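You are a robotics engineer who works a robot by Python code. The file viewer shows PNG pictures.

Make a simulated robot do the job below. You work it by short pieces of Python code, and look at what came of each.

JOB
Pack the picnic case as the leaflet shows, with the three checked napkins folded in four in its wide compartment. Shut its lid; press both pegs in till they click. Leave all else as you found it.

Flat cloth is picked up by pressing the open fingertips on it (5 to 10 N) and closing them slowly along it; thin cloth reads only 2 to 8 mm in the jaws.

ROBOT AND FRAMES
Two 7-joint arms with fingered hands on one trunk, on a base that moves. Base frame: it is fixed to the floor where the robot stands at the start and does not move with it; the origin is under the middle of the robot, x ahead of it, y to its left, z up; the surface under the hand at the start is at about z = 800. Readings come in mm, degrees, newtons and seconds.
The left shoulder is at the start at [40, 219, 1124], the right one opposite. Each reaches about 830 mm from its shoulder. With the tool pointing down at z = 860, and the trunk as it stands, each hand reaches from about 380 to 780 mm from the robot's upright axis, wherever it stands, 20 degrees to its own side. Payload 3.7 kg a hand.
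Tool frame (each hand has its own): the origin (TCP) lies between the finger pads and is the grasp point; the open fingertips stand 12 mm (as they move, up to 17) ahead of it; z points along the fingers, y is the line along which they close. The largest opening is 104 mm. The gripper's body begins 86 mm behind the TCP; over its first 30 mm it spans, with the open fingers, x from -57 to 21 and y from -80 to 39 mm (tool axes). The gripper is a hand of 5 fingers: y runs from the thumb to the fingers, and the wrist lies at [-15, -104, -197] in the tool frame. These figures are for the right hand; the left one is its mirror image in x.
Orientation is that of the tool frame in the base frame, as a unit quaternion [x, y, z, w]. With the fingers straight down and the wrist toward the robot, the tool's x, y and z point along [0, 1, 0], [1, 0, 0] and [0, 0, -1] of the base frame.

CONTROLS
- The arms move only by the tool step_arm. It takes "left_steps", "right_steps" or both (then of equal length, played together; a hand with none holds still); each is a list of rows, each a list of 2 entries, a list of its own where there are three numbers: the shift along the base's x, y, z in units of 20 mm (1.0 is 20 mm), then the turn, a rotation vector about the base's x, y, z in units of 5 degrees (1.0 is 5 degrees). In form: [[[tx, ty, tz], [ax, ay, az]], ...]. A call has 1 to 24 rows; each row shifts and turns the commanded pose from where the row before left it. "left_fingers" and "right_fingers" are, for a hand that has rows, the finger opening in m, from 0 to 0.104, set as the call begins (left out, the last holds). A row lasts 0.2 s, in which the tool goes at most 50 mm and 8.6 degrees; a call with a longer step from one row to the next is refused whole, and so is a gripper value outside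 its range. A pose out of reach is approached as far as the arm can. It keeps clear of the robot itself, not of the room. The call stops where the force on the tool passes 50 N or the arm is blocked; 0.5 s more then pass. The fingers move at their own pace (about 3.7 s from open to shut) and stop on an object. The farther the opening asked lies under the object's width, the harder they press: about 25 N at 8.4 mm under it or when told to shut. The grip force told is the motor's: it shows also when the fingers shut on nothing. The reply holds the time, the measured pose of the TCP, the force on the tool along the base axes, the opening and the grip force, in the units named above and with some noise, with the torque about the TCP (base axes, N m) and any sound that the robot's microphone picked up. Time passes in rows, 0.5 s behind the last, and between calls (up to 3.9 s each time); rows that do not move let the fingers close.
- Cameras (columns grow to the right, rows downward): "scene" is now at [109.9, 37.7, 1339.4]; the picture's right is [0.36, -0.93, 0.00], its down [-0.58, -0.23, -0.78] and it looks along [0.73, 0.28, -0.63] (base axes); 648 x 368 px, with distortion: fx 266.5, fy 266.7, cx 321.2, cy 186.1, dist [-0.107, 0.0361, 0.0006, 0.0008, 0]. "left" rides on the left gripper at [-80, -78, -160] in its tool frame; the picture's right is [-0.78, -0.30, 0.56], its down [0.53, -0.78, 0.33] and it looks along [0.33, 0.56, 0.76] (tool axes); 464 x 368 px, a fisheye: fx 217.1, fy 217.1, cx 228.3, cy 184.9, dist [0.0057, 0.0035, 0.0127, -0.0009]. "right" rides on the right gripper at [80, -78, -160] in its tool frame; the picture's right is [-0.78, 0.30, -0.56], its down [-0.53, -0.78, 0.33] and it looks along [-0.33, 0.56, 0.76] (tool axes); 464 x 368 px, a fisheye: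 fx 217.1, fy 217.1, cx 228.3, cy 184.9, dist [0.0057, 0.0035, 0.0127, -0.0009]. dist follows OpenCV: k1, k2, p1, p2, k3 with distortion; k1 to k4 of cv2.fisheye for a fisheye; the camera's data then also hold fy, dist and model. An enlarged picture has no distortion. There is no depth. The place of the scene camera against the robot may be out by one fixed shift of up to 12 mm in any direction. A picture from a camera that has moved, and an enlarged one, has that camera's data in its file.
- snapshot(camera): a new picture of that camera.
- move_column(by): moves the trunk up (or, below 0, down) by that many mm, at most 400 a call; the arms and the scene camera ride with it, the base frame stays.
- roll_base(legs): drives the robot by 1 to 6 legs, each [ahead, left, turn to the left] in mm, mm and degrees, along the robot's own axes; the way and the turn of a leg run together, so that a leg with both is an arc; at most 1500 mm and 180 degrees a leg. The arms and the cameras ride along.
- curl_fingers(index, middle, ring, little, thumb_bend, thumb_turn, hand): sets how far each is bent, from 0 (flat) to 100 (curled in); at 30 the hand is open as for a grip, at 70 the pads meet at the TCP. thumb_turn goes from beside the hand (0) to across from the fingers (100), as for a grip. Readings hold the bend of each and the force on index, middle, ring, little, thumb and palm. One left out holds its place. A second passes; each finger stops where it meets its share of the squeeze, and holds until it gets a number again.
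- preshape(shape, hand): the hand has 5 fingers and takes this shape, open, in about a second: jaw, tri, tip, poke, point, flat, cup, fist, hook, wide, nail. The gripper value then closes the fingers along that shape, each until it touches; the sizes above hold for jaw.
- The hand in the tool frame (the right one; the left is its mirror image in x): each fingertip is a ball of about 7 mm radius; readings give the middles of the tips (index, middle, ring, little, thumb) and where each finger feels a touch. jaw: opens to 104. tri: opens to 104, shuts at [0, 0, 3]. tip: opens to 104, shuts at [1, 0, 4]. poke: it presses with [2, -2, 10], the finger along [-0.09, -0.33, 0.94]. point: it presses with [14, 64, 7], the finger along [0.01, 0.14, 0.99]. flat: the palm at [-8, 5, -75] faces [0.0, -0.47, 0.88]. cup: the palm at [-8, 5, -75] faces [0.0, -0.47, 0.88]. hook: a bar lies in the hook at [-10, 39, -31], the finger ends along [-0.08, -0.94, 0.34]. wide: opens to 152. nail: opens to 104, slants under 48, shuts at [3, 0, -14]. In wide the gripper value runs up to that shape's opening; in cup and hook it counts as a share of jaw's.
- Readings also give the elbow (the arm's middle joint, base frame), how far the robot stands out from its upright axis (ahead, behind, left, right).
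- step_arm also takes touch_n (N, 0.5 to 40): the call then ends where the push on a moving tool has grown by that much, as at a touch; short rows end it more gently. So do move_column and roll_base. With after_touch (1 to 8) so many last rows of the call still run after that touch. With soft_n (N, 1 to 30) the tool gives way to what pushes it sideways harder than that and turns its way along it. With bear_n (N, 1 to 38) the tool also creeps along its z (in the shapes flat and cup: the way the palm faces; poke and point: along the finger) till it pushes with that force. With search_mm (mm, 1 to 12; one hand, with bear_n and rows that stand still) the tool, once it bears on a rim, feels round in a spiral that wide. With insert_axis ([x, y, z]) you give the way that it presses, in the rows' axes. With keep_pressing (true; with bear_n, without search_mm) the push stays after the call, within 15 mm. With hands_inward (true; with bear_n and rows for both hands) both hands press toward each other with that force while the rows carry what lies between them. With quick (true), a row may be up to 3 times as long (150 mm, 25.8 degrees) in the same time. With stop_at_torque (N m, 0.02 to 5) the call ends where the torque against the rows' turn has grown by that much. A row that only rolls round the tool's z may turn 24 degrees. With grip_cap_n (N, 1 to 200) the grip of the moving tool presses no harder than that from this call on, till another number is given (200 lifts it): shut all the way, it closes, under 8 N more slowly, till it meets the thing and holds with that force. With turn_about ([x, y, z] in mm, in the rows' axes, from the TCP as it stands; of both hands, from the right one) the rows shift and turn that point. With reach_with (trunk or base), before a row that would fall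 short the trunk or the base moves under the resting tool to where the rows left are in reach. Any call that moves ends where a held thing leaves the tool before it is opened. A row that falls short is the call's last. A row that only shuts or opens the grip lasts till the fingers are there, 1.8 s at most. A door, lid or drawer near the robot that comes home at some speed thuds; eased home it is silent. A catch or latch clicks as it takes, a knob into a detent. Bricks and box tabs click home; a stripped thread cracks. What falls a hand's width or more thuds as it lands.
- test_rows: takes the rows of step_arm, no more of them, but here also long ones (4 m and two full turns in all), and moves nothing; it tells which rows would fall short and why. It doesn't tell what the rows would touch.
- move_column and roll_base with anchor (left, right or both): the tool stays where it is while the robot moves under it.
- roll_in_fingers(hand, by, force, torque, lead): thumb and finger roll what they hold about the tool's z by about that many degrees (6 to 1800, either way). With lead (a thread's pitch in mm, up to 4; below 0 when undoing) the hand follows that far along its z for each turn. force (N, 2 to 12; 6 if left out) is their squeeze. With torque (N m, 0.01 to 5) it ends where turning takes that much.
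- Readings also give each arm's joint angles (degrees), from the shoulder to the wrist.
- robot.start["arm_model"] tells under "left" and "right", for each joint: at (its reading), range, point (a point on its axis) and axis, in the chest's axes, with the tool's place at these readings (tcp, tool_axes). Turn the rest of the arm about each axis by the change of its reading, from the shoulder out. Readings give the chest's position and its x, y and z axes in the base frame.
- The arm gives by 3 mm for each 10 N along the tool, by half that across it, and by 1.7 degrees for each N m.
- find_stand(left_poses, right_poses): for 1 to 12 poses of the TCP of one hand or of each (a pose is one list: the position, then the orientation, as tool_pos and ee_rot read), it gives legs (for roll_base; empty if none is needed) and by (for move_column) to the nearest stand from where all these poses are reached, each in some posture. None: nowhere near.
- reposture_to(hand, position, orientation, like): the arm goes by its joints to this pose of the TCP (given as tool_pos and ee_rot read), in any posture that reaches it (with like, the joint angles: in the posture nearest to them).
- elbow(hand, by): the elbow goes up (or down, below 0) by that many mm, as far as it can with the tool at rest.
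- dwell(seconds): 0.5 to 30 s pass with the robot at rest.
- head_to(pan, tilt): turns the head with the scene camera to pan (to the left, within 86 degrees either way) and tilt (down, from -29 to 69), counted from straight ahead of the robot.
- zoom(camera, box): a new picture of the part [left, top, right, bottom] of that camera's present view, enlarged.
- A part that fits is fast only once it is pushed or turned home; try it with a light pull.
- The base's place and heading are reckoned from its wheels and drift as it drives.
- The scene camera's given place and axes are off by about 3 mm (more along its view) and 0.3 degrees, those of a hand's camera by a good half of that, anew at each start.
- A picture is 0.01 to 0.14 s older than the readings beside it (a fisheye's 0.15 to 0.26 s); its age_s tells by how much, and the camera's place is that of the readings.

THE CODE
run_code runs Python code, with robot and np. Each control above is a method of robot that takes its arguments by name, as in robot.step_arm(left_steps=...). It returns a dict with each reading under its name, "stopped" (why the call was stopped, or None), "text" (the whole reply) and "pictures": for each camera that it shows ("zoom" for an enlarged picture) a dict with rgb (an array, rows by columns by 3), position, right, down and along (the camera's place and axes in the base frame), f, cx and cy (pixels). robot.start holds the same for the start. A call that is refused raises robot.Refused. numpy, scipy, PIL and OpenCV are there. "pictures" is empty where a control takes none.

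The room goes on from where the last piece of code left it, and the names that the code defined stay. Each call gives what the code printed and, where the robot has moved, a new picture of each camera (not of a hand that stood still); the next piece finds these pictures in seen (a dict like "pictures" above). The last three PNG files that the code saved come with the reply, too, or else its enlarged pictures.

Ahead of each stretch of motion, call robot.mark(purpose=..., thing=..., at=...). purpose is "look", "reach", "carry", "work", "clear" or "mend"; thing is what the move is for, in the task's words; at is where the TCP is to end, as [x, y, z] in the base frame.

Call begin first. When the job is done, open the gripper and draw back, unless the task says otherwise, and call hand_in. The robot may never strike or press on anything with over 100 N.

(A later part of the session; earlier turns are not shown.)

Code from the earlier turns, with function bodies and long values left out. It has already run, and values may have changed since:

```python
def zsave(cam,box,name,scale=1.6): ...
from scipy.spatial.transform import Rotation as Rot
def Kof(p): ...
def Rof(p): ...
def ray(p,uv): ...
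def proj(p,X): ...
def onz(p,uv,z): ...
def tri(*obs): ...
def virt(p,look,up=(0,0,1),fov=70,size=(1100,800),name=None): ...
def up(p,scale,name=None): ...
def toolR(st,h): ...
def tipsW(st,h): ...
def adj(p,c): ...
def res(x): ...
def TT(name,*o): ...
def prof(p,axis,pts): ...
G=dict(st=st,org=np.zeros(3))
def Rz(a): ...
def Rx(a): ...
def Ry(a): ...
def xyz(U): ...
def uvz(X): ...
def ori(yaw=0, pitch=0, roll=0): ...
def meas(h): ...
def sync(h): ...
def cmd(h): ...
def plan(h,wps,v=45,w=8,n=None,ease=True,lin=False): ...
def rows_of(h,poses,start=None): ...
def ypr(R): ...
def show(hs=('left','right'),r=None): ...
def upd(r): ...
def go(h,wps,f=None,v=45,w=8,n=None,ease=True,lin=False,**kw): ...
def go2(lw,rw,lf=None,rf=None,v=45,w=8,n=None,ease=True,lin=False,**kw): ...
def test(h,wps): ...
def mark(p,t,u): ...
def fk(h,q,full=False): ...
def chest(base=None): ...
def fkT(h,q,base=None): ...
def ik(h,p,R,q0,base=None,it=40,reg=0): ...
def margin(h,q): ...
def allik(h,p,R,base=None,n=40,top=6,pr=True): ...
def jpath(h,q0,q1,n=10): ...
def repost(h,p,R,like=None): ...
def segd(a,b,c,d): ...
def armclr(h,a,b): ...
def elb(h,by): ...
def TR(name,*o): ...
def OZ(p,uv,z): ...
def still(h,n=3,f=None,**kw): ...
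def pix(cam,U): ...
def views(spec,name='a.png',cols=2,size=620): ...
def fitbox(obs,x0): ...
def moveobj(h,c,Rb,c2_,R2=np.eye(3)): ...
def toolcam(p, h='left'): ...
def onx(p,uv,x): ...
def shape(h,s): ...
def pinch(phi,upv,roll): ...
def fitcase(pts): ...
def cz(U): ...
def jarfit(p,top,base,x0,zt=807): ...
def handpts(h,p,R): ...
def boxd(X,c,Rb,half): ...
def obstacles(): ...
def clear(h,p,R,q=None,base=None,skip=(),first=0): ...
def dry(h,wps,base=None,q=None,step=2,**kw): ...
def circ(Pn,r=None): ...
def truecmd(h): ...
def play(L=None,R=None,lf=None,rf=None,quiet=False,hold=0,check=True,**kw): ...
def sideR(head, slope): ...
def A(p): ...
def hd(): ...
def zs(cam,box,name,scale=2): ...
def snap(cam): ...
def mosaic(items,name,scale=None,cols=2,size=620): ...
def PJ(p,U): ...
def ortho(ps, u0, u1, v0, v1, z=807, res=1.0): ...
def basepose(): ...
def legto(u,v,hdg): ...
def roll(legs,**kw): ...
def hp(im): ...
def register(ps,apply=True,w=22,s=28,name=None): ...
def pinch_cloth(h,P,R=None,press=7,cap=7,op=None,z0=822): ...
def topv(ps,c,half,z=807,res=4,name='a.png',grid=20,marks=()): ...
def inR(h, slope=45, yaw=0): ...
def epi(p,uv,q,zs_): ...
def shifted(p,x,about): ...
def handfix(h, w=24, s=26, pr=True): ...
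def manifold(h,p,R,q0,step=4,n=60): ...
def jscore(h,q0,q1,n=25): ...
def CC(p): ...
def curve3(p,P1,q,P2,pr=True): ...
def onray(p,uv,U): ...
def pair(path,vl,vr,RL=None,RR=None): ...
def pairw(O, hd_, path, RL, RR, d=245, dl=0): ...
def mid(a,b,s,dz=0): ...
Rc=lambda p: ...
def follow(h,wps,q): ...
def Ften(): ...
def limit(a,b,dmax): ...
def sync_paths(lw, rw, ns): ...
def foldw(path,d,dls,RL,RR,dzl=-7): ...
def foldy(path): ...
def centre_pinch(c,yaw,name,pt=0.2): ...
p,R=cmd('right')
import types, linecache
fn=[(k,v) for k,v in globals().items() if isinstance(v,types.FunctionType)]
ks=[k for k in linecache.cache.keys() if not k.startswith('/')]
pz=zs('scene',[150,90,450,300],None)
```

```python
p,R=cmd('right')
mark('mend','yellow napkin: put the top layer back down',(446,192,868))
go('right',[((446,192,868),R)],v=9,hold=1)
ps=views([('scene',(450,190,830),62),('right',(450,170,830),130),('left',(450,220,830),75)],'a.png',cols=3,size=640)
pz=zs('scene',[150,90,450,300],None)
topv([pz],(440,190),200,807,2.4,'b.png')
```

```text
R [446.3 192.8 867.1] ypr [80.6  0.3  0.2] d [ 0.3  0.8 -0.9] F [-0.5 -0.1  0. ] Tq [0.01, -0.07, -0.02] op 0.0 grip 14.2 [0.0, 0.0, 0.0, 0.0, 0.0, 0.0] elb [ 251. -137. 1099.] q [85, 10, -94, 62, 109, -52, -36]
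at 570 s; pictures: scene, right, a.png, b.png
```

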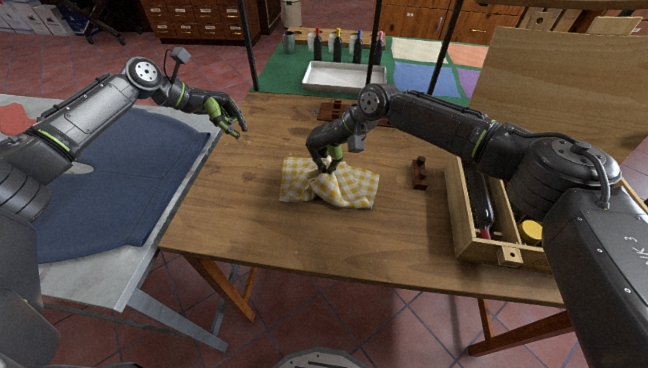

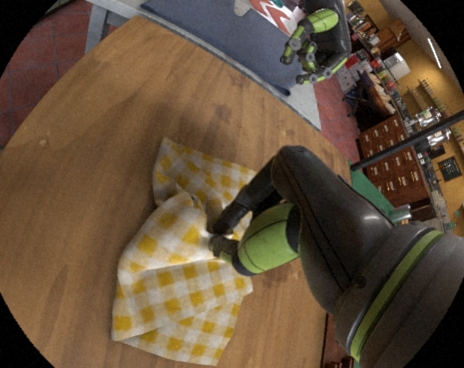

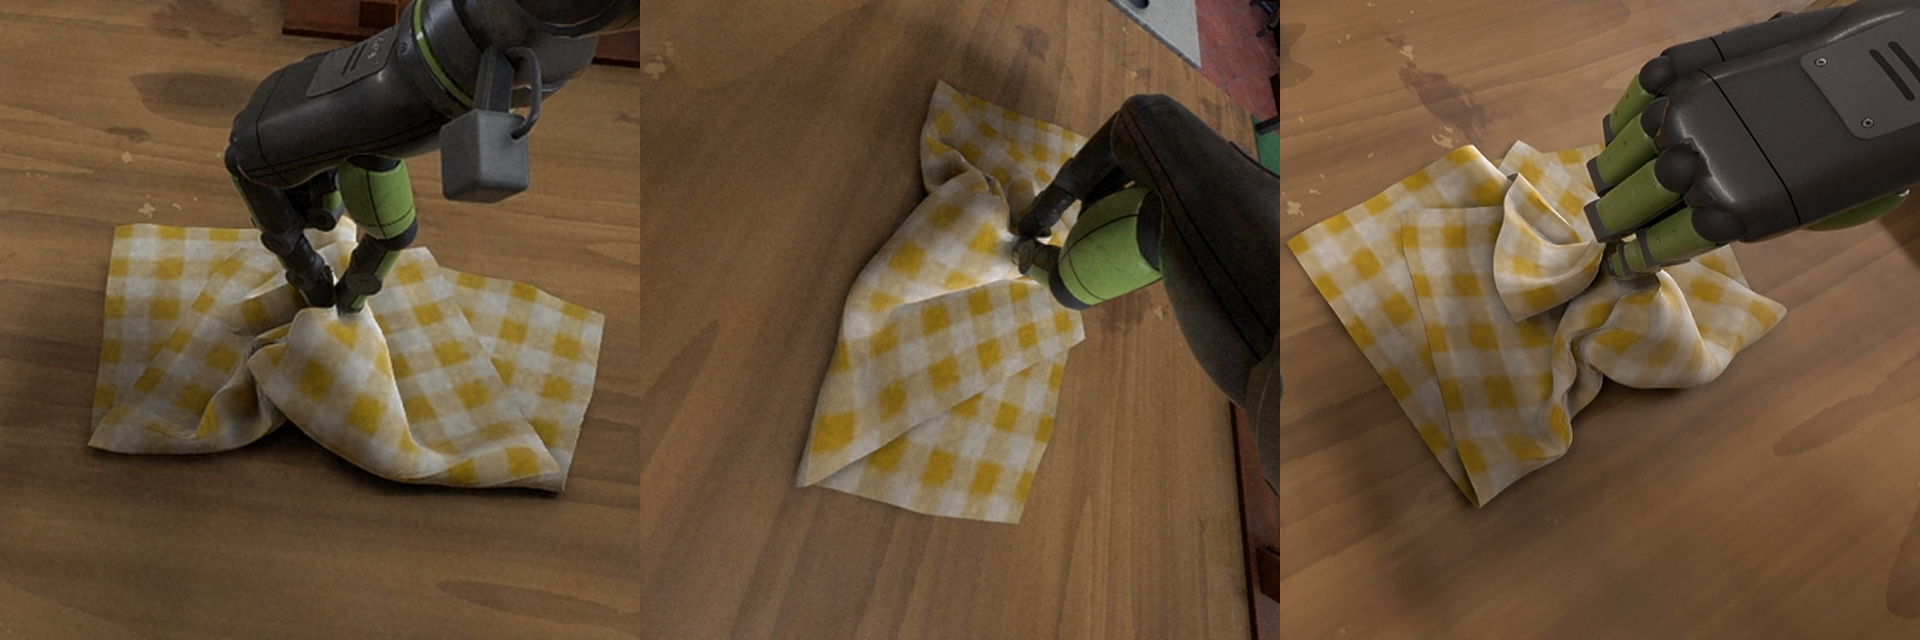

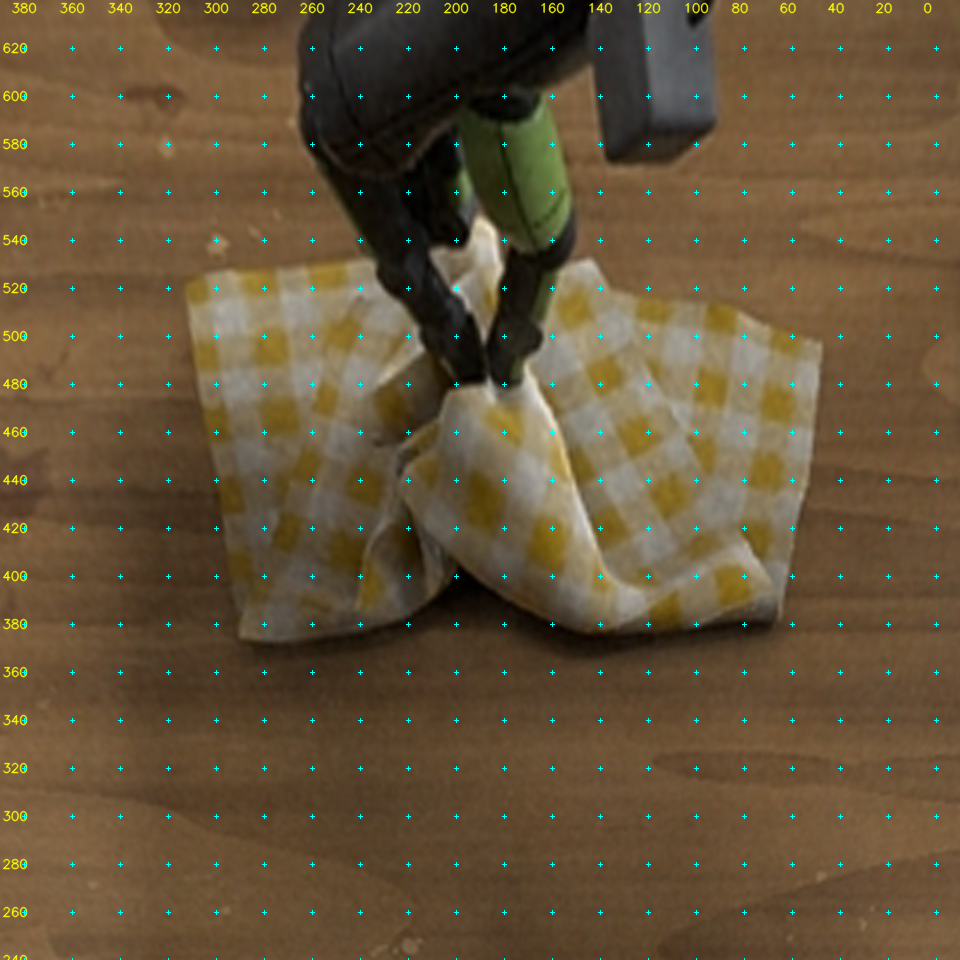

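```python
print([ (j['range']) for j in robot.start['arm_model']['right']['joints']] if 'joints' in robot.start['arm_model']['right'] else robot.start['arm_model']['right'].keys())
q0=np.array(G['st']['right_joint angles'])
for P in [(350,130,1130),(320,150,1150)]:
  for yaw in (110,130,150,170):
    for pt,ro in ((0,0),(-15,0),(0,-30),(-15,-30),(0,30),(-15,-50)):
        R=ori(yaw,pt,ro); q=q0.copy()
        for p_,R_ in plan('right',[(P,R)]): q,e=ik('right',p_,R_,q)
        print(P,yaw,pt,ro,'z',R[:,2].round(2),'e',round(e),'m',round(margin('right',q)),q.round())
```

```text
dict_keys(['at', 'range', 'point', 'axis', 'slides', 'tcp', 'tool_axes'])
(350, 130, 1130) 110 0 0 z [ 0.  0. -1.] e 0 m 28 [107.  17. -78.  70. 129. -87. -49.]
(350, 130, 1130) 110 -15 0 z [ 0.1 -0.2 -1. ] e 0 m 22 [113.  11. -84.  66. 124. -93. -46.]
(350, 130, 1130) 110 0 -30 z [ 0.5  0.2 -0.9] e 0 m 44 [108.  32. -79. 100. 113. -61. -48.]
(350, 130, 1130) 110 -15 -30 z [ 0.5 -0.1 -0.8] e 0 m 44 [118.  26. -87. 100. 105. -66. -37.]
(350, 130, 1130) 110 0 30 z [-0.5 -0.2 -0.9] e 0 m 0 [ 108.   -4.  -95.   26.  151. -115.  -52.]
(350, 130, 1130) 110 -15 -50 z [ 0.8  0.  -0.6] e 0 m 26 [122.  33. -94. 118.  81. -50. -21.]
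(350, 130, 1130) 130 0 0 z [ 0.  0. -1.] e 0 m 14 [ 106.    9.  -76.   57.  132. -101.  -68.]
(350, 130, 1130) 130 -15 0 z [ 0.2 -0.2 -1. ] e 0 m 14 [ 112.    7.  -82.   60.  125. -101.  -66.]
(350, 130, 1130) 130 0 -30 z [ 0.4  0.3 -0.9] e 0 m 40 [101.  28. -72.  89. 124. -73. -74.]
(350, 130, 1130) 130 -15 -30 z [ 0.5  0.1 -0.8] e 0 m 44 [110.  27. -79.  95. 114. -71. -63.]
(350, 130, 1130) 130 0 30 z [-0.4 -0.3 -0.9] e 46 m 0 [ 115.   -8. -118.   32.  164. -115.  -73.]
(350, 130, 1130) 130 -15 -50 z [ 0.7  0.3 -0.6] e 0 m 31 [109.  38. -82. 113. 101. -49. -59.]
(350, 130, 1130) 150 0 0 z [ 0.  0. -1.] e 0 m 1 [ 109.    1.  -83.   43.  138. -114.  -90.]
(350, 130, 1130) 150 -15 0 z [ 0.2 -0.1 -1. ] e 0 m 5 [ 111.    3.  -80.   55.  125. -110.  -85.]
(350, 130, 1130) 150 0 -30 z [ 0.2  0.4 -0.9] e 0 m 26 [ 99.  22. -68.  76. 130. -89. -95.]
(350, 130, 1130) 150 -15 -30 z [ 0.5  0.3 -0.8] e 0 m 34 [105.  24. -73.  87. 122. -81. -86.]
(350, 130, 1130) 150 0 30 z [-0.2 -0.4 -0.9] e 135 m 0 [ 125.  -11. -142.   35.  164. -115.  -99.]
(350, 130, 1130) 150 -15 -50 z [ 0.6  0.5 -0.6] e 0 m 42 [ 97.  36. -70. 102. 118. -61. -91.]
(350, 130, 1130) 170 0 0 z [ 0.  0. -1.] e 14 m 0 [ 121.   -6. -119.   38.  164. -115. -121.]
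(350, 130, 1130) 170 -15 0 z [ 0.2 -0.  -1. ] e 0 m 1 [ 116.   -1.  -91.   51.  132. -114. -108.]
(350, 130, 1130) 170 0 -30 z [ 0.1  0.5 -0.9] e 0 m 9 [  99.   13.  -67.   60.  133. -106. -113.]
(350, 130, 1130) 170 -15 -30 z [ 0.3  0.4 -0.8] e 0 m 21 [ 102.   19.  -70.   76.  126.  -94. -107.]
(350, 130, 1130) 170 0 30 z [-0.1 -0.5 -0.9] e 81 m 0 [ 127.  -12. -141.   35.  164. -115. -119.]
(350, 130, 1130) 170 -15 -50 z [ 0.4  0.7 -0.6] e 0 m 36 [  92.   30.  -63.   88.  128.  -79. -115.]
(320, 150, 1150) 110 0 0 z [ 0.  0. -1.] e 0 m 29 [109.  16. -77.  74. 130. -86. -43.]
(320, 150, 1150) 110 -15 0 z [ 0.1 -0.2 -1. ] e 0 m 22 [116.   9. -82.  69. 126. -93. -41.]
(320, 150, 1150) 110 0 -30 z [ 0.5  0.2 -0.9] e 0 m 42 [112.  30. -79. 102. 112. -61. -41.]
(320, 150, 1150) 110 -15 -30 z [ 0.5 -0.1 -0.8] e 0 m 43 [121.  23. -85. 101. 107. -67. -31.]
(320, 150, 1150) 110 0 30 z [-0.5 -0.2 -0.9] e 0 m 4 [ 106.   -1.  -78.   39.  141. -111.  -40.]
(320, 150, 1150) 110 -15 -50 z [ 0.8  0.  -0.6] e 0 m 25 [126.  29. -92. 119.  83. -52. -15.]
(320, 150, 1150) 130 0 0 z [ 0.  0. -1.] e 0 m 16 [108.   9. -75.  62. 133. -99. -62.]
(320, 150, 1150) 130 -15 0 z [ 0.2 -0.2 -1. ] e 0 m 14 [ 114.    5.  -80.   64.  127. -101.  -60.]
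(320, 150, 1150) 130 0 -30 z [ 0.4  0.3 -0.9] e 0 m 40 [104.  27. -71.  93. 124. -71. -67.]
(320, 150, 1150) 130 -15 -30 z [ 0.5  0.1 -0.8] e 0 m 44 [114.  24. -78.  97. 115. -71. -57.]
(320, 150, 1150) 130 0 30 z [-0.4 -0.3 -0.9] e 97 m 0 [ 119.   -8. -119.   32.  164. -115.  -69.]
(320, 150, 1150) 130 -15 -50 z [ 0.7  0.3 -0.6] e 0 m 29 [114.  35. -82. 115. 100. -50. -51.]
(320, 150, 1150) 150 0 0 z [ 0.  0. -1.] e 0 m 2 [ 108.    1.  -74.   49.  134. -113.  -81.]
(320, 150, 1150) 150 -15 0 z [ 0.2 -0.1 -1. ] e 0 m 6 [ 113.    1.  -78.   58.  128. -109.  -79.]
(320, 150, 1150) 150 0 -30 z [ 0.2  0.4 -0.9] e 0 m 29 [101.  21. -67.  80. 131. -86. -89.]
(320, 150, 1150) 150 -15 -30 z [ 0.5  0.3 -0.8] e 0 m 35 [108.  22. -72.  90. 122. -80. -80.]
(320, 150, 1150) 150 0 30 z [-0.2 -0.4 -0.9] e 94 m 0 [ 123.  -23. -119.   39.  162. -115.  -85.]
(320, 150, 1150) 150 -15 -50 z [ 0.6  0.5 -0.6] e 0 m 38 [101.  34. -70. 106. 117. -60. -84.]
(320, 150, 1150) 170 0 0 z [ 0.  0. -1.] e 9 m 0 [ 123.   -7. -113.   42.  164. -115. -114.]
(320, 150, 1150) 170 -15 0 z [ 0.2 -0.  -1. ] e 0 m 2 [ 118.   -2.  -88.   54.  135. -113. -102.]
(320, 150, 1150) 170 0 -30 z [ 0.1  0.5 -0.9] e 0 m 12 [ 100.   12.  -65.   66.  135. -103. -107.]
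(320, 150, 1150) 170 -15 -30 z [ 0.3  0.4 -0.8] e 0 m 23 [ 104.   18.  -68.   80.  128.  -92. -101.]
(320, 150, 1150) 170 0 30 z [-0.1 -0.5 -0.9] e 78 m 0 [ 127.  -14. -126.   41.  164. -115. -107.]
(320, 150, 1150) 170 -15 -50 z [ 0.4  0.7 -0.6] e 0 m 36 [  94.   28.  -62.   93.  128.  -76. -108.]
at 570 s; pictures: none, as the robot has not moved
```

```python
rw=[((425,180,970),ori(92,0,-4)),((380,150,1075),ori(122,-4,-20)),((350,130,1140),ori(150,-8,-35))]
lw=[((465,385,945),Ry(10)@inR('left',46,-8)),((450,372,980),Ry(5)@inR('left',36,-12)),((440,360,1005),inR('left',28,-15))]
test('right',rw); test('left',lw)
mark('mend','yellow napkin: lift it so that its corners hang free',(350,130,1140))
a,b=sync_paths(lw,rw,[5,6,6]); play(a,b,lf=22,hold=4)
ps=views([('scene',(350,150,1000),110),('right',(350,150,1000),130),('left',(350,150,1000),100)],'a.png',cols=3,size=640)
```

```text
right every row is in reach
right fingertips at the last pose, as now bent (base frame): [[279.0, 251.0, 1137.0], [265.0, 229.0, 1193.0], [267.0, 238.0, 1207.0], [270.0, 245.0, 1218.0], [292.0, 251.0, 1140.0]]
left every row is in reach
left fingertips at the last pose, as now bent (base frame): [[292.0, 501.0, 1002.0], [267.0, 548.0, 1018.0], [262.0, 562.0, 1008.0], [260.0, 573.0, 1002.0], [259.0, 499.0, 1002.0]]
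L [ 440.4  361.7 1003. ] ypr [-14.7  -0.1 -61.7] d [ 0.4  1.7 -2. ] F [ 1.  -0.1 -0.7] Tq [-0.09, 0.04, -0.15] op 23.0 grip 0.1 [0.0, 0.0, 0.0, 0.0, 0.0, 0.0] elb [  93.  596. 1057.] q [63, 59, -56, 75, 134, -60, 4]
R [ 350.3  130.6 1140.1] ypr [150.1  -8.  -34.8] d [0.3 0.6 0.1] F [-1.5 -0.7  0.3] Tq [0.01, -0.22, -0.11] op 0.0 grip 14.4 [0.0, 0.0, 0.0, 0.1, 0.1, 0.0] elb [ 225. -225. 1187.] q [100, 26, -68, 85, 125, -82, -92]
at 575 s; pictures: scene, right, left, a.png
```

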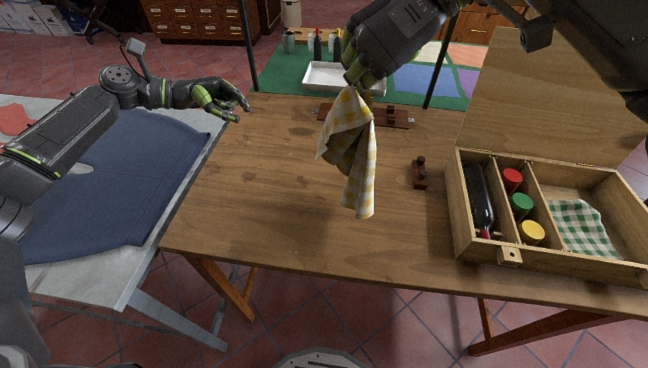

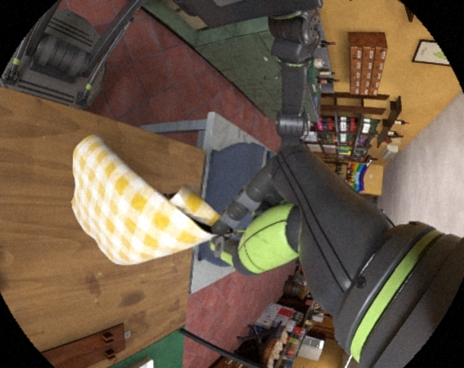

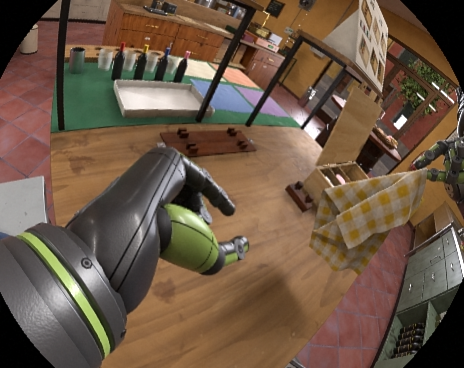

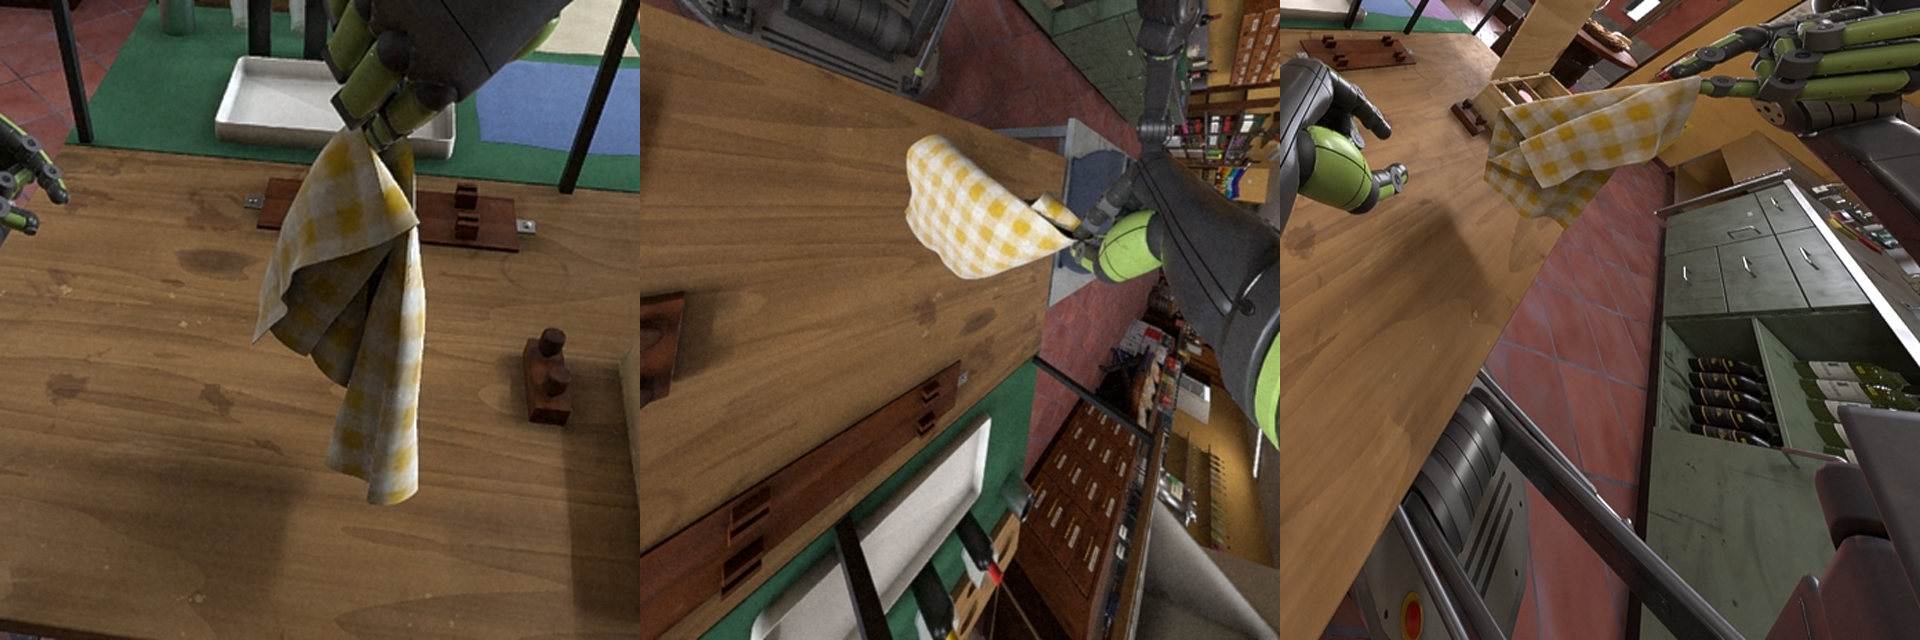

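```python
fl=handfix('left')
ps=views([('scene',(370,165,1000),48),('left',(370,165,1000),70)],'a.png',cols=2,size=900)
```

```text
left marks 9 shift [-3.6 -0.5  6. ] turn [ 0.2  0.1 -0.1] res [0.2 0.5 1.  1.  0.7 4.7 0.8 0.1 8. ]
at 578 s; pictures: a.png
```

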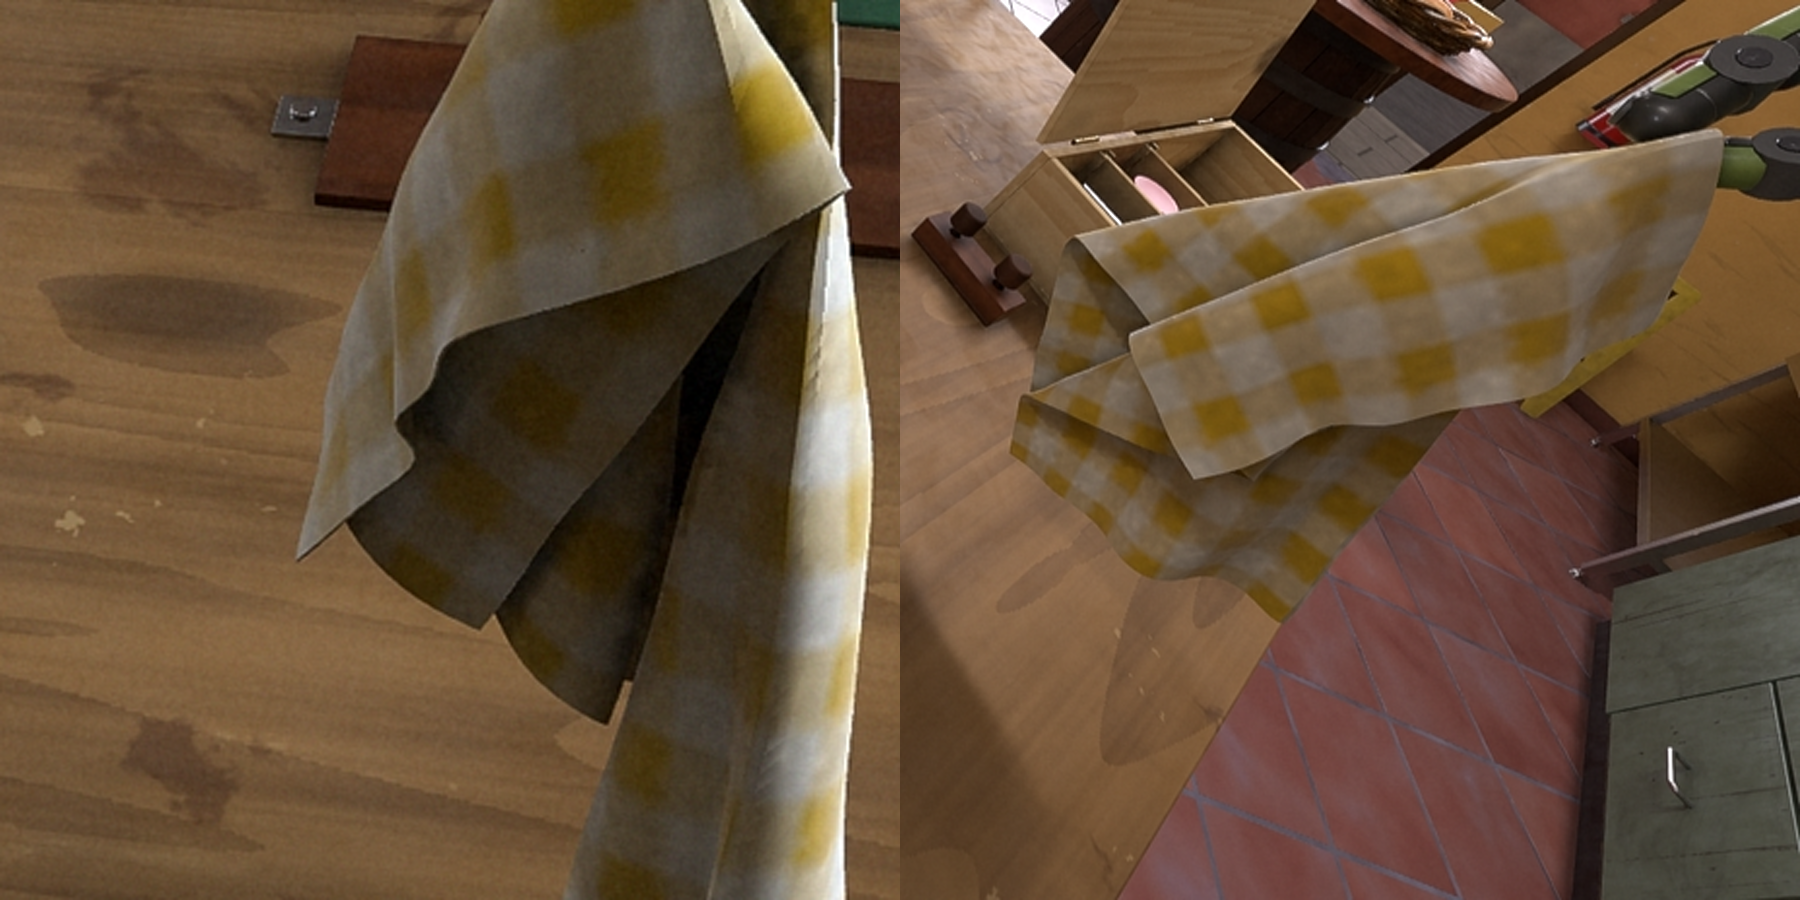

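```python
pl_=shifted(ps[1],*fl)
K=TR('corner',(ps[0],(298,560)),(pl_,(1195,478)))
K2=TR('corner2',(ps[0],(482,628)),(pl_,(1253,481)))
K3=TR('corner3',(ps[0],(608,722)),(pl_,(1012,455)))
S=TR('sq',(ps[0],(338,455)),(pl_,(1222,418)))
S2=TR('sq2',(ps[0],(412,290)),(pl_,(1315,383)))
S3=TR('sq3',(ps[0],(490,215)),(pl_,(1425,367)))
e1=curve3(pl_,[(1215,474),(1242,468),(1280,448),(1325,428),(1400,420)],ps[0],[(298,560),(345,520),(413,463),(397,420),(430,385),(445,345),(520,318),(700,258),(850,187)])
e2=curve3(pl_,[(1178,445),(1160,410),(1143,380),(1132,345)],ps[0],[(298,560),(315,500),(325,430),(335,370),(370,270)])
```

```text
corner [346.  191.7 990. ] [0.4 0.4]
corner2 [332.8 154.8 987.7] [1.6 1.6]
corner3 [387.1 132.4 896.9] [8.6 8.6]
sq [ 357.2  185.4 1008.4] [0.5 0.5]
sq2 [ 356.9  174.9 1040.9] [6.8 6.8]
sq3 [ 346.1  160.9 1064.5] [8.7 8.7]
   (1215, 474) [344.2 188.5 995.2] 0.0 
   (1242, 468) [ 341.6  184.7 1002. ] 0.1 
   (1280, 448) [ 340.7  176.9 1012.7] 0.2 
   (1325, 428) [ 339.   169.1 1025. ] 0.0 
   (1400, 420) [ 332.   168.6 1043.5] 0.0 
   (1178, 445) [357.3 190.8 993. ] 0.0 
   (1160, 410) [369.5 191.  996.6] 0.0 
   (1143, 380) [380.3 191.3 999.2] 0.0 
   (1132, 345) [ 391.6  190.5 1004.4] 0.0
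at 578 s; pictures: none, as the robot has not moved
```

```python
def unit(v): v=np.array(v,float); return v/np.linalg.norm(v)
E2=unit([34,-.4,9]); E1=unit([-5.3,-15,22.7]); E1=unit(E1-(E1@E2)*E2); N=np.cross(E1,E2)
pr0,Rr0=cmd('right'); qL=np.array(G['st']['left_joint angles']); qR=np.array(G['st']['right_joint angles'])
def graspR(al,sg,dl,tilt=0):
    z=np.cos(np.radians(al))*E2+np.sin(np.radians(al))*E1; y=sg*N
    R=np.array([np.cross(y,z),y,z]).T
    return Rz(dl)@R@Rot.from_euler('x',tilt,degrees=True).as_matrix()
for dl,PR in ((-30,(400,190,1190)),(-55,(390,190,1190)),(-75,(380,190,1190))):
    qr,e,m=follow('right',[(PR,Rz(dl)@Rr0)],qR); print('R',dl,e,m,qr.round())
    Pg=np.array(PR)+Rz(dl)@(K+14*E1+14*E2-pr0)
    for sg,al in ((1,10),(1,25),(1,40),(-1,45),(-1,60)):
        R=graspR(al,sg,dl); q,e,m=follow('left',[(Pg-60*R[:,2],R),(Pg,R)],qL)
        pts=fkT('left',q)[2]
        print('  ',sg,al,'P',Pg.round(),'z',R[:,2].round(2),'e',e,'m',m,q.round(),'elb',pts[3].round(),'wr',pts[5].round(),clear('left',Pg-60*R[:,2],R,q),'rot',round(np.degrees(Rot.from_matrix(R@cmd('left')[1].T).magnitude())))
```

```text
R -30 0 35 [112.  15. -76.  76. 112. -69. -62.]
   1 10 P [ 433.  234. 1055.] z [ 0.7 -0.6  0.4] e 0 m 0 [  6. -23.   6. 106. 136. -23. -79.] elb [-15. 210. 838.] wr [264. 263. 911.] {'table': (32, 10)} rot 88
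   1 25 P [ 433.  234. 1055.] z [ 0.6 -0.6  0.6] e 0 m 4 [ 11. -17.   6.  93. 154. -39. -85.] elb [ 13. 240. 833.] wr [302. 270. 877.] {'table': (-11, 10)} rot 93
   1 40 P [ 433.  234. 1055.] z [ 0.3 -0.6  0.7] e 0 m 0 [ 19. -14.   7.  78. 162. -57. -83.] elb [ 54. 256. 842.] wr [347. 270. 852.] {'table': (-46, 10)} rot 99
   -1 45 P [ 433.  234. 1055.] z [ 0.3 -0.6  0.8] e 0 m 2 [ 45.  40. -44.  76. 161. -68. 111.] elb [120. 526. 959.] wr [400. 436. 967.] {} rot 135
   -1 60 P [ 433.  234. 1055.] z [ 0.  -0.6  0.8] e 0 m 2 [ 52.  31. -46.  58. 162. -87.  99.] elb [159. 484. 965.] wr [447. 430. 949.] {'table': (43, 10)} rot 126
R -55 0 36 [121.  14. -85.  85.  99. -65. -26.]
   1 10 P [ 438.  216. 1055.] z [ 0.4 -0.8  0.4] e 0 m 4 [ 12.   4.  -7. 100. 154. -21. -65.] elb [ 20. 350. 822.] wr [297. 314. 911.] {'table': (32, 10)} rot 73
   1 25 P [ 438.  216. 1055.] z [ 0.2 -0.8  0.6] e 0 m 0 [ 17.  -0.  -5.  86. 162. -41. -66.] elb [ 46. 328. 830.] wr [335. 304. 877.] {'table': (-11, 10)} rot 81
   1 40 P [ 438.  216. 1055.] z [ 0.1 -0.7  0.7] e 0 m 1 [ 24.  -7.   1.  70. 161. -61. -60.] elb [ 82. 294. 849.] wr [375. 285. 852.] {'table': (-46, 10)} rot 90
   -1 45 P [ 438.  216. 1055.] z [-0.  -0.7  0.8] e 0 m 0 [  64.   23.  -56.   39.  164. -105.  113.] elb [ 204.  444. 1005.] wr [494. 414. 967.] {} rot 137
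   -1 60 P [ 438.  216. 1055.] z [-0.2 -0.5  0.8] e 70 m 0 [  65.   18.  -56.   19.  164. -115.  102.] elb [ 217.  414. 1009.] wr [497. 443. 927.] {'table': (43, 10)} rot 131
R -75 0 32 [128.   9. -90.  86.  92. -70.  -1.]
   1 10 P [ 434.  198. 1055.] z [ 0.1 -0.9  0.4] e 0 m 0 [ 21.  16. -16.  91. 161. -32. -52.] elb [ 58. 411. 846.] wr [335. 338. 911.] {'table': (32, 10)} rot 65
   1 25 P [ 434.  198. 1055.] z [-0.  -0.8  0.6] e 0 m 2 [ 24.   5. -10.  78. 160. -51. -47.] elb [ 79. 357. 846.] wr [368. 316. 877.] {'table': (-11, 10)} rot 75
   1 40 P [ 434.  198. 1055.] z [-0.2 -0.7  0.7] e 0 m 0 [ 30.  -3.  -6.  62. 162. -68. -45.] elb [107. 316. 861.] wr [399. 284. 852.] {'table': (-46, 10)} rot 87
   -1 45 P [ 434.  198. 1055.] z [-0.2 -0.6  0.8] e 43 m 0 [  69.   17.  -62.   25.  164. -115.  116.] elb [ 224.  407. 1023.] wr [511. 399. 962.] {} rot 140
   -1 60 P [ 434.  198. 1055.] z [-0.4 -0.4  0.8] e 113 m 0 [  70.   13.  -72.   30.  164. -115.  104.] elb [ 229.  387. 1024.] wr [510. 328. 962.] {'table': (43, 10)} rot 137
at 578 s; pictures: none, as the robot has not moved
```

```python
for dl,PR in ((-55,(390,190,1190)),(-70,(385,190,1190)),(-70,(385,170,1215))):
    qr,e,m=follow('right',[(PR,Rz(dl)@Rr0)],qR); print('R',dl,e,m,qr.round())
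    Pg=np.array(PR)+Rz(dl)@(K+14*E1+14*E2-pr0)
    for al,ti in ((0,0),(-10,0),(-10,15),(-10,-15),(-20,0)):
        R=graspR(al,1,dl,ti); q,e,m=follow('left',[(Pg-60*R[:,2],R),(Pg,R)],qL)
        pts=fkT('left',q)[2]
        print('  ',al,ti,'P',Pg.round(),'z',R[:,2].round(2),'y',R[:,1].round(2),'e',e,'m',m,q.round(),'elb',pts[3].round(),'wr',pts[5].round(),clear('left',Pg-60*R[:,2],R,q),'rot',round(np.degrees(Rot.from_matrix(R@cmd('left')[1].T).magnitude())))
```

```text
R -55 0 36 [121.  14. -85.  85.  99. -65. -26.]
   0 0 P [ 438.  216. 1055.] z [ 0.6 -0.8  0.3] y [0.6 0.6 0.5] e 0 m 2 [ 11.   9. -11. 108. 147.  -6. -61.] elb [ 12. 376. 823.] wr [275. 314. 937.] {'table': (54, 18)} rot 69
   -10 0 P [ 438.  216. 1055.] z [ 0.6 -0.8  0.1] y [0.6 0.6 0.5] e 0 m 6 [ 14.  20. -21. 115. 136.  13. -47.] elb [ 21. 434. 840.] wr [255. 309. 965.] {} rot 66
   -10 15 P [ 438.  216. 1055.] z [ 0.5 -0.9 -0. ] y [0.8 0.4 0.5] e 0 m 10 [ 25.  41. -32. 113. 145.  10. -36.] elb [ 53. 530. 911.] wr [276. 357. 992.] {} rot 52
   -10 -15 P [ 438.  216. 1055.] z [ 0.8 -0.6  0.2] y [0.4 0.8 0.5] e 0 m 4 [  5. -12.  -6. 113. 115.  -0. -54.] elb [-19. 261. 821.] wr [248. 255. 944.] {} rot 80
   -20 0 P [ 438.  216. 1055.] z [ 0.7 -0.7 -0. ] y [0.6 0.6 0.5] e 0 m 14 [ 41.  47. -60. 121. 134.  49. -25.] elb [ 91. 551. 961.] wr [240. 299. 995.] {} rot 64
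R -70 0 34 [126.  11. -89.  86.  93. -68.  -7.]
   0 0 P [ 438.  202. 1055.] z [ 0.3 -0.9  0.3] y [0.8 0.4 0.5] e 0 m 2 [ 18.  19. -17. 101. 157. -15. -54.] elb [ 42. 431. 846.] wr [306. 339. 937.] {'table': (54, 18)} rot 61
   -10 0 P [ 438.  202. 1055.] z [ 0.4 -0.9  0.1] y [0.8 0.4 0.5] e 0 m 4 [ 19.  27. -23. 109. 151.  -1. -48.] elb [ 43. 470. 863.] wr [286. 340. 965.] {} rot 56
   -10 15 P [ 438.  202. 1055.] z [ 0.2 -1.  -0. ] y [0.8 0.2 0.5] e 0 m 8 [ 31.  41. -33. 103. 152. -11. -35.] elb [ 75. 530. 924.] wr [318. 380. 992.] {} rot 44
   -10 -15 P [ 438.  202. 1055.] z [ 0.6 -0.8  0.2] y [0.6 0.6 0.5] e 0 m 2 [ 10.   6. -13. 111. 142.   0. -59.] elb [  8. 359. 819.] wr [264. 290. 944.] {} rot 69
   -20 0 P [ 438.  202. 1055.] z [ 0.5 -0.9 -0. ] y [0.8 0.4 0.5] e 0 m 14 [ 29.  42. -39. 116. 140.  19. -31.] elb [ 65. 534. 922.] wr [268. 335. 995.] {} rot 53
R -70 0 36 [128.  13. -88.  85.  96. -70. -10.]
   0 0 P [ 438.  182. 1080.] z [ 0.3 -0.9  0.3] y [0.8 0.4 0.5] e 0 m 1 [ 21.  19. -20. 104. 156.  -9. -53.] elb [ 57. 429. 851.] wr [306. 319. 962.] {} rot 61
   -10 0 P [ 438.  182. 1080.] z [ 0.4 -0.9  0.1] y [0.8 0.4 0.5] e 0 m 8 [ 24.  29. -28. 111. 145.   6. -40.] elb [ 65. 477. 877.] wr [286. 320. 990.] {} rot 56
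   -10 15 P [ 438.  182. 1080.] z [ 0.2 -1.  -0. ] y [0.8 0.2 0.5] e 0 m 13 [ 37.  41. -38. 106. 146.  -5. -27.] elb [ 93. 532. 940.] wr [ 318.  360. 1017.] {} rot 44
   -10 -15 P [ 438.  182. 1080.] z [ 0.6 -0.8  0.2] y [0.6 0.6 0.5] e 0 m 4 [ 14.   7. -18. 113. 134.   8. -51.] elb [ 27. 366. 826.] wr [264. 270. 969.] {} rot 69
   -20 0 P [ 438.  182. 1080.] z [ 0.5 -0.9 -0. ] y [0.8 0.4 0.5] e 0 m 21 [ 46.  47. -57. 117. 138.  31. -19.] elb [103. 553. 977.] wr [ 268.  315. 1020.] {} rot 53
at 578 s; pictures: none, as the robot has not moved
```

```python
dl=-70; PR=np.array((385,170,1215.)); Pg=PR+Rz(dl)@(K+12*E1+14*E2-pr0); Rg=graspR(-12,1,dl,15)
print(Pg,Rg.round(2))
mark('mend','yellow napkin: offer a corner to the left hand',Pg)
go2([(Pg-62*Rg[:,2],Rg)],[(PR,Rz(dl)@Rr0)],lf=24,v=20,w=5.5,hold=5)
fl=handfix('left')
ps=views([('scene',Pg+[0,15,0],42),('left',Pg+[0,20,0],62)],'a.png',cols=2,size=900)
```

```text
[ 439.1  182.4 1078.3] [[ 0.5  0.8  0.2]
 [ 0.2  0.2 -1. ]
 [-0.8  0.5 -0.1]]
L [ 425.2  245.6 1079.9] ypr [-70.6  83.  -58.1] d [ 0.2  2.9 -1.9] F [ 0.5  0.4 -0.7] Tq [-0.08, -0.07, -0.09] op 25.0 grip 0.2 [0.1, 0.1, 0.0, 0.1, 0.0, 0.0] elb [ 53. 564. 948.] q [30, 49, -29, 108, 137, -10, -14]
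R [ 385.6  171.  1214.9] ypr [ 80.2  -8.3 -35.1] d [ 0.6  1.  -0.1] F [-0.7 -0.9 -0.3] Tq [0.09, -0.1, 0.06] op 0.0 grip 14.4 [0.0, 0.0, 0.1, 0.0, 0.0, 0.0] elb [ 186. -157. 1316.] q [127, 13, -87, 84, 95, -71, -11]
left marks 5 shift [ 1.9  1.1 -0.9] turn [-0.  -0.4 -0.4] res [ 0.4 12.3  0.2  0.2  0.3]
at 582 s; pictures: scene, right, left, a.png
```

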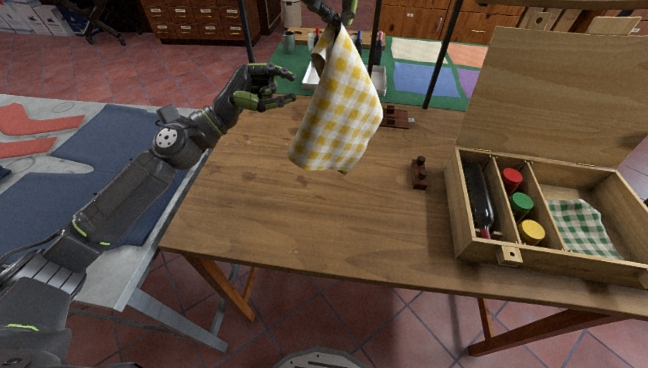

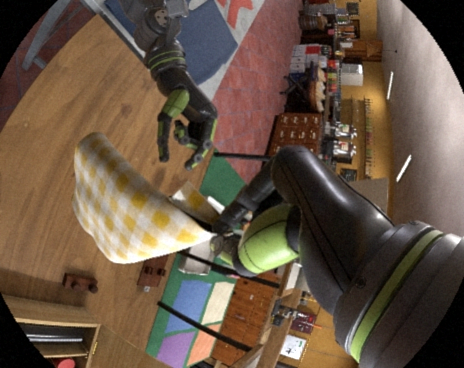

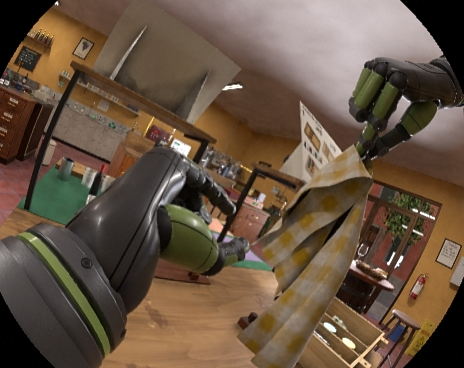

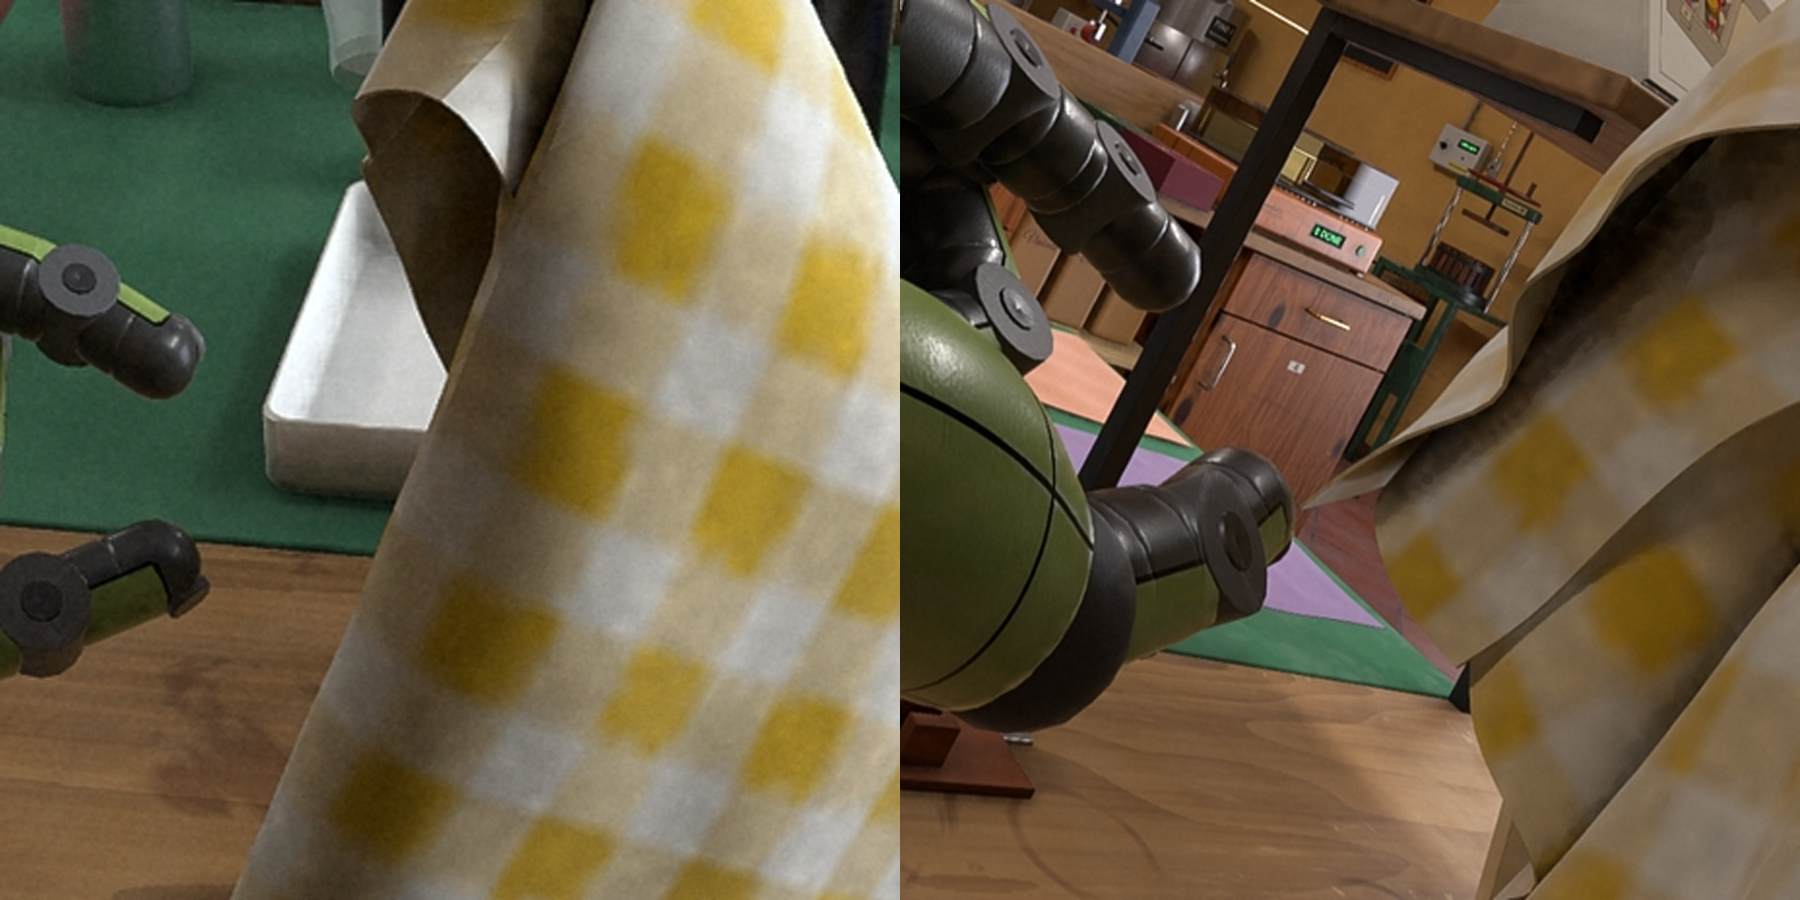

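```python
ab=np.array(G['st']['left_tool_pos'])
for nm,sh in (('raw',[0,0,0]),('std',[-3.6,0,5])):
    print(nm)
    pl_=shifted(ps[1],np.r_[G['RT']@np.array(sh,float),0,0,0],ab)
    I_=TR('idx',(ps[0],(160,355)),(pl_,(1155,265))); T_=TR('thumb',(ps[0],(160,560)),(pl_,(1243,495)))
    K=TR('K',(ps[0],(367,157)),(pl_,(1303,508)))
    TR('Kb',(ps[0],(363,165)),(pl_,(1303,508)))
    e1=curve3(pl_,[(1400,440),(1460,418),(1505,385),(1508,330),(1530,285),(1600,220),(1660,150)],ps[0],[(363,165),(370,150),(352,112),(358,97),(400,88),(450,105),(490,150),(515,195)])
    e2=curve3(pl_,[(1340,500),(1380,487)],ps[0],[(363,165),(385,230),(420,310),(447,375)])
    m=meas('left'); print([(m[0]+m[1]@np.array(G['st']['left_fingertips'][i])+sh).round(1) for i in (0,4)])
print('predicted',PR+Rz(dl)@(np.array([346,191.7,990])-pr0), PJ(ps[0],PR+Rz(dl)@(np.array([346,191.7,990])-pr0)))
print(G['st']['left_fingertips'])
```

```text
raw
idx [ 439.7  247.5 1090.8] [1.7 1.7]
thumb [ 407.5  242.  1072.2] [1. 1.]
K [ 438.6  210.8 1094.3] [32. 32.]
Kb [ 438.   211.4 1093.9] [31.4 31.4]
   (1400, 440) [ 445.8  185.4 1097.5] 22.2 end
   (1460, 418) [ 437.2  184.  1104.2] 19.8 end
   (1505, 385) [ 431.8  183.1 1110.1] 16.7 end
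   (1508, 330) [ 434.1  183.5 1114.1] 12.1 end
   (1530, 285) [ 432.4  183.6 1119.1] 8.3 end
   (1600, 220) [ 423.5  183.5 1129. ] 2.8 end
   (1660, 150) [ 416.2  186.2 1140.3] 0.0 
   (1340, 500) [ 438.1  196.6 1078.3] 14.0 end
   (1380, 487) [ 432.4  195.6 1082.8] 12.7 end
[array([ 442.5,  244.3, 1090.5]), array([ 410. ,  240. , 1068.5])]
std
idx [ 436.   246.7 1094.5] [0.2 0.2]
thumb [ 404.   241.1 1075.8] [0.2 0.2]
K [ 434.9  210.1 1097.7] [30.5 30.5]
Kb [ 434.3  210.6 1097.2] [29.9 29.9]
   (1400, 440) [ 441.8  185.  1101. ] 20.6 end
   (1460, 418) [ 433.1  183.6 1107.8] 18.2 end
   (1505, 385) [ 427.6  182.7 1113.7] 15.1 end
   (1508, 330) [ 429.8  183.2 1117.7] 10.6 end
   (1530, 285) [ 428.1  183.4 1122.7] 6.7 end
   (1600, 220) [ 419.1  183.3 1132.6] 1.3 end
   (1660, 150) [ 411.6  187.7 1145.1] 0.0 
   (1340, 500) [ 434.2  196.1 1081.9] 12.6 end
   (1380, 487) [ 428.5  195.1 1086.5] 11.3 end
[array([ 438.9,  244.3, 1095.5]), array([ 406.4,  240. , 1073.5])]
predicted [ 441.6  194.9 1065. ] [464.4 521.6]
[[-0.6, 19.8, 4.6], [8.8, -4.5, -46.6], [24.7, -7.3, -54.4], [35.6, -7.9, -62.1], [1.1, -19.6, 2.6]]
at 582 s; pictures: none, as the robot has not moved
```

```python
Kp=PR+Rz(dl)@(np.array([346,191.7,990])-pr0)
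print(PJ(pl_,Kp))
for X in ([341.6,184.7,1002],[340.7,176.9,1012.7],[339,169.1,1025],[332,168.6,1043.5],[357.3,190.8,993],[369.5,191,996.6],[380.3,191.3,999.2],[391.6,190.5,1004.4],[332.8,154.8,987.7]):
    Xp=PR+Rz(dl)@(np.array(X)-pr0); print(Xp.round(),PJ(pl_,Xp).round(),PJ(ps[0],Xp).round())
m=meas('left'); mid_=(I_+T_)/2
for v_ in (185,190,195,200):
    r=ray(pl_,(1303,508)); 
    a=OZ(pl_,(1303,508),1040); b=OZ(pl_,(1303,508),1090); X=a+(b-a)*(v_-a[1])/(b[1]-a[1]); print(X.round(1),((X-mid_)@Rg).round(1))
```

```text
[1276.8  488.4]
[ 434.  197. 1077.] [1331.  449.] [447. 482.]
[ 426.  195. 1088.] [1398.  417.] [451. 448.]
[ 418.  194. 1100.] [1471.  375.] [450. 403.]
[ 415.  200. 1119.] [1517.  268.] [406. 298.]
[ 445.  184. 1068.] [1316.  477.] [527. 502.]
[ 449.  173. 1072.] [1351.  461.] [595. 476.]
[ 453.  162. 1074.] [1378.  449.] [654. 455.]
[ 456.  152. 1079.] [1415.  430.] [719. 424.]
[ 402.  195. 1063.] [1421.  639.] [431. 656.]
[ 442.9  185.  1062.5] [20.9 -2.5 63.8]
[ 438.6  190.  1064. ] [18.2 -4.4 57.8]
[ 434.2  195.  1065.6] [15.5 -6.4 51.9]
[ 429.9  200.  1067.2] [12.9 -8.4 45.9]
at 582 s; pictures: none, as the robot has not moved
```

```python
K=np.array([437.5,191.5,1064.5]); Pp=K+Rz(dl)@(12*E1+15*E2)
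d=(Pp-mid_)@Rg; print(d, (Rz(dl)@E1)@Rg,(Rz(dl)@E2)@Rg)
p0=cmd('left')[0]
mark('mend','yellow napkin: take its corner',p0+Rg@d)
go('left',[(p0+Rg@(d*[1,.3,.5]),Rg),(p0+Rg@d,Rg)],v=12,hold=2)
ps=views([('scene',Pp+[0,15,0],42),('left',Pp,50),('right',Pp,50)],'a.png',cols=3,size=640)
```

```text
[ 2.7 -1.7 67.8] [-1.  -0.1 -0.2] [-0.2  0.3  0.9]
L [ 440.5  179.4 1073. ] ypr [-70.7  83.2 -58.1] d [ 0.2  2.5 -1.8] F [ 0.6  0.3 -0.8] Tq [-0.08, -0.07, -0.09] op 25.0 grip 0.1 [0.0, 0.0, 0.1, 0.1, 0.0, 0.0] elb [ 95. 539. 951.] q [40, 43, -43, 107, 132, -1, -12]
at 584 s; pictures: scene, left, a.png
```

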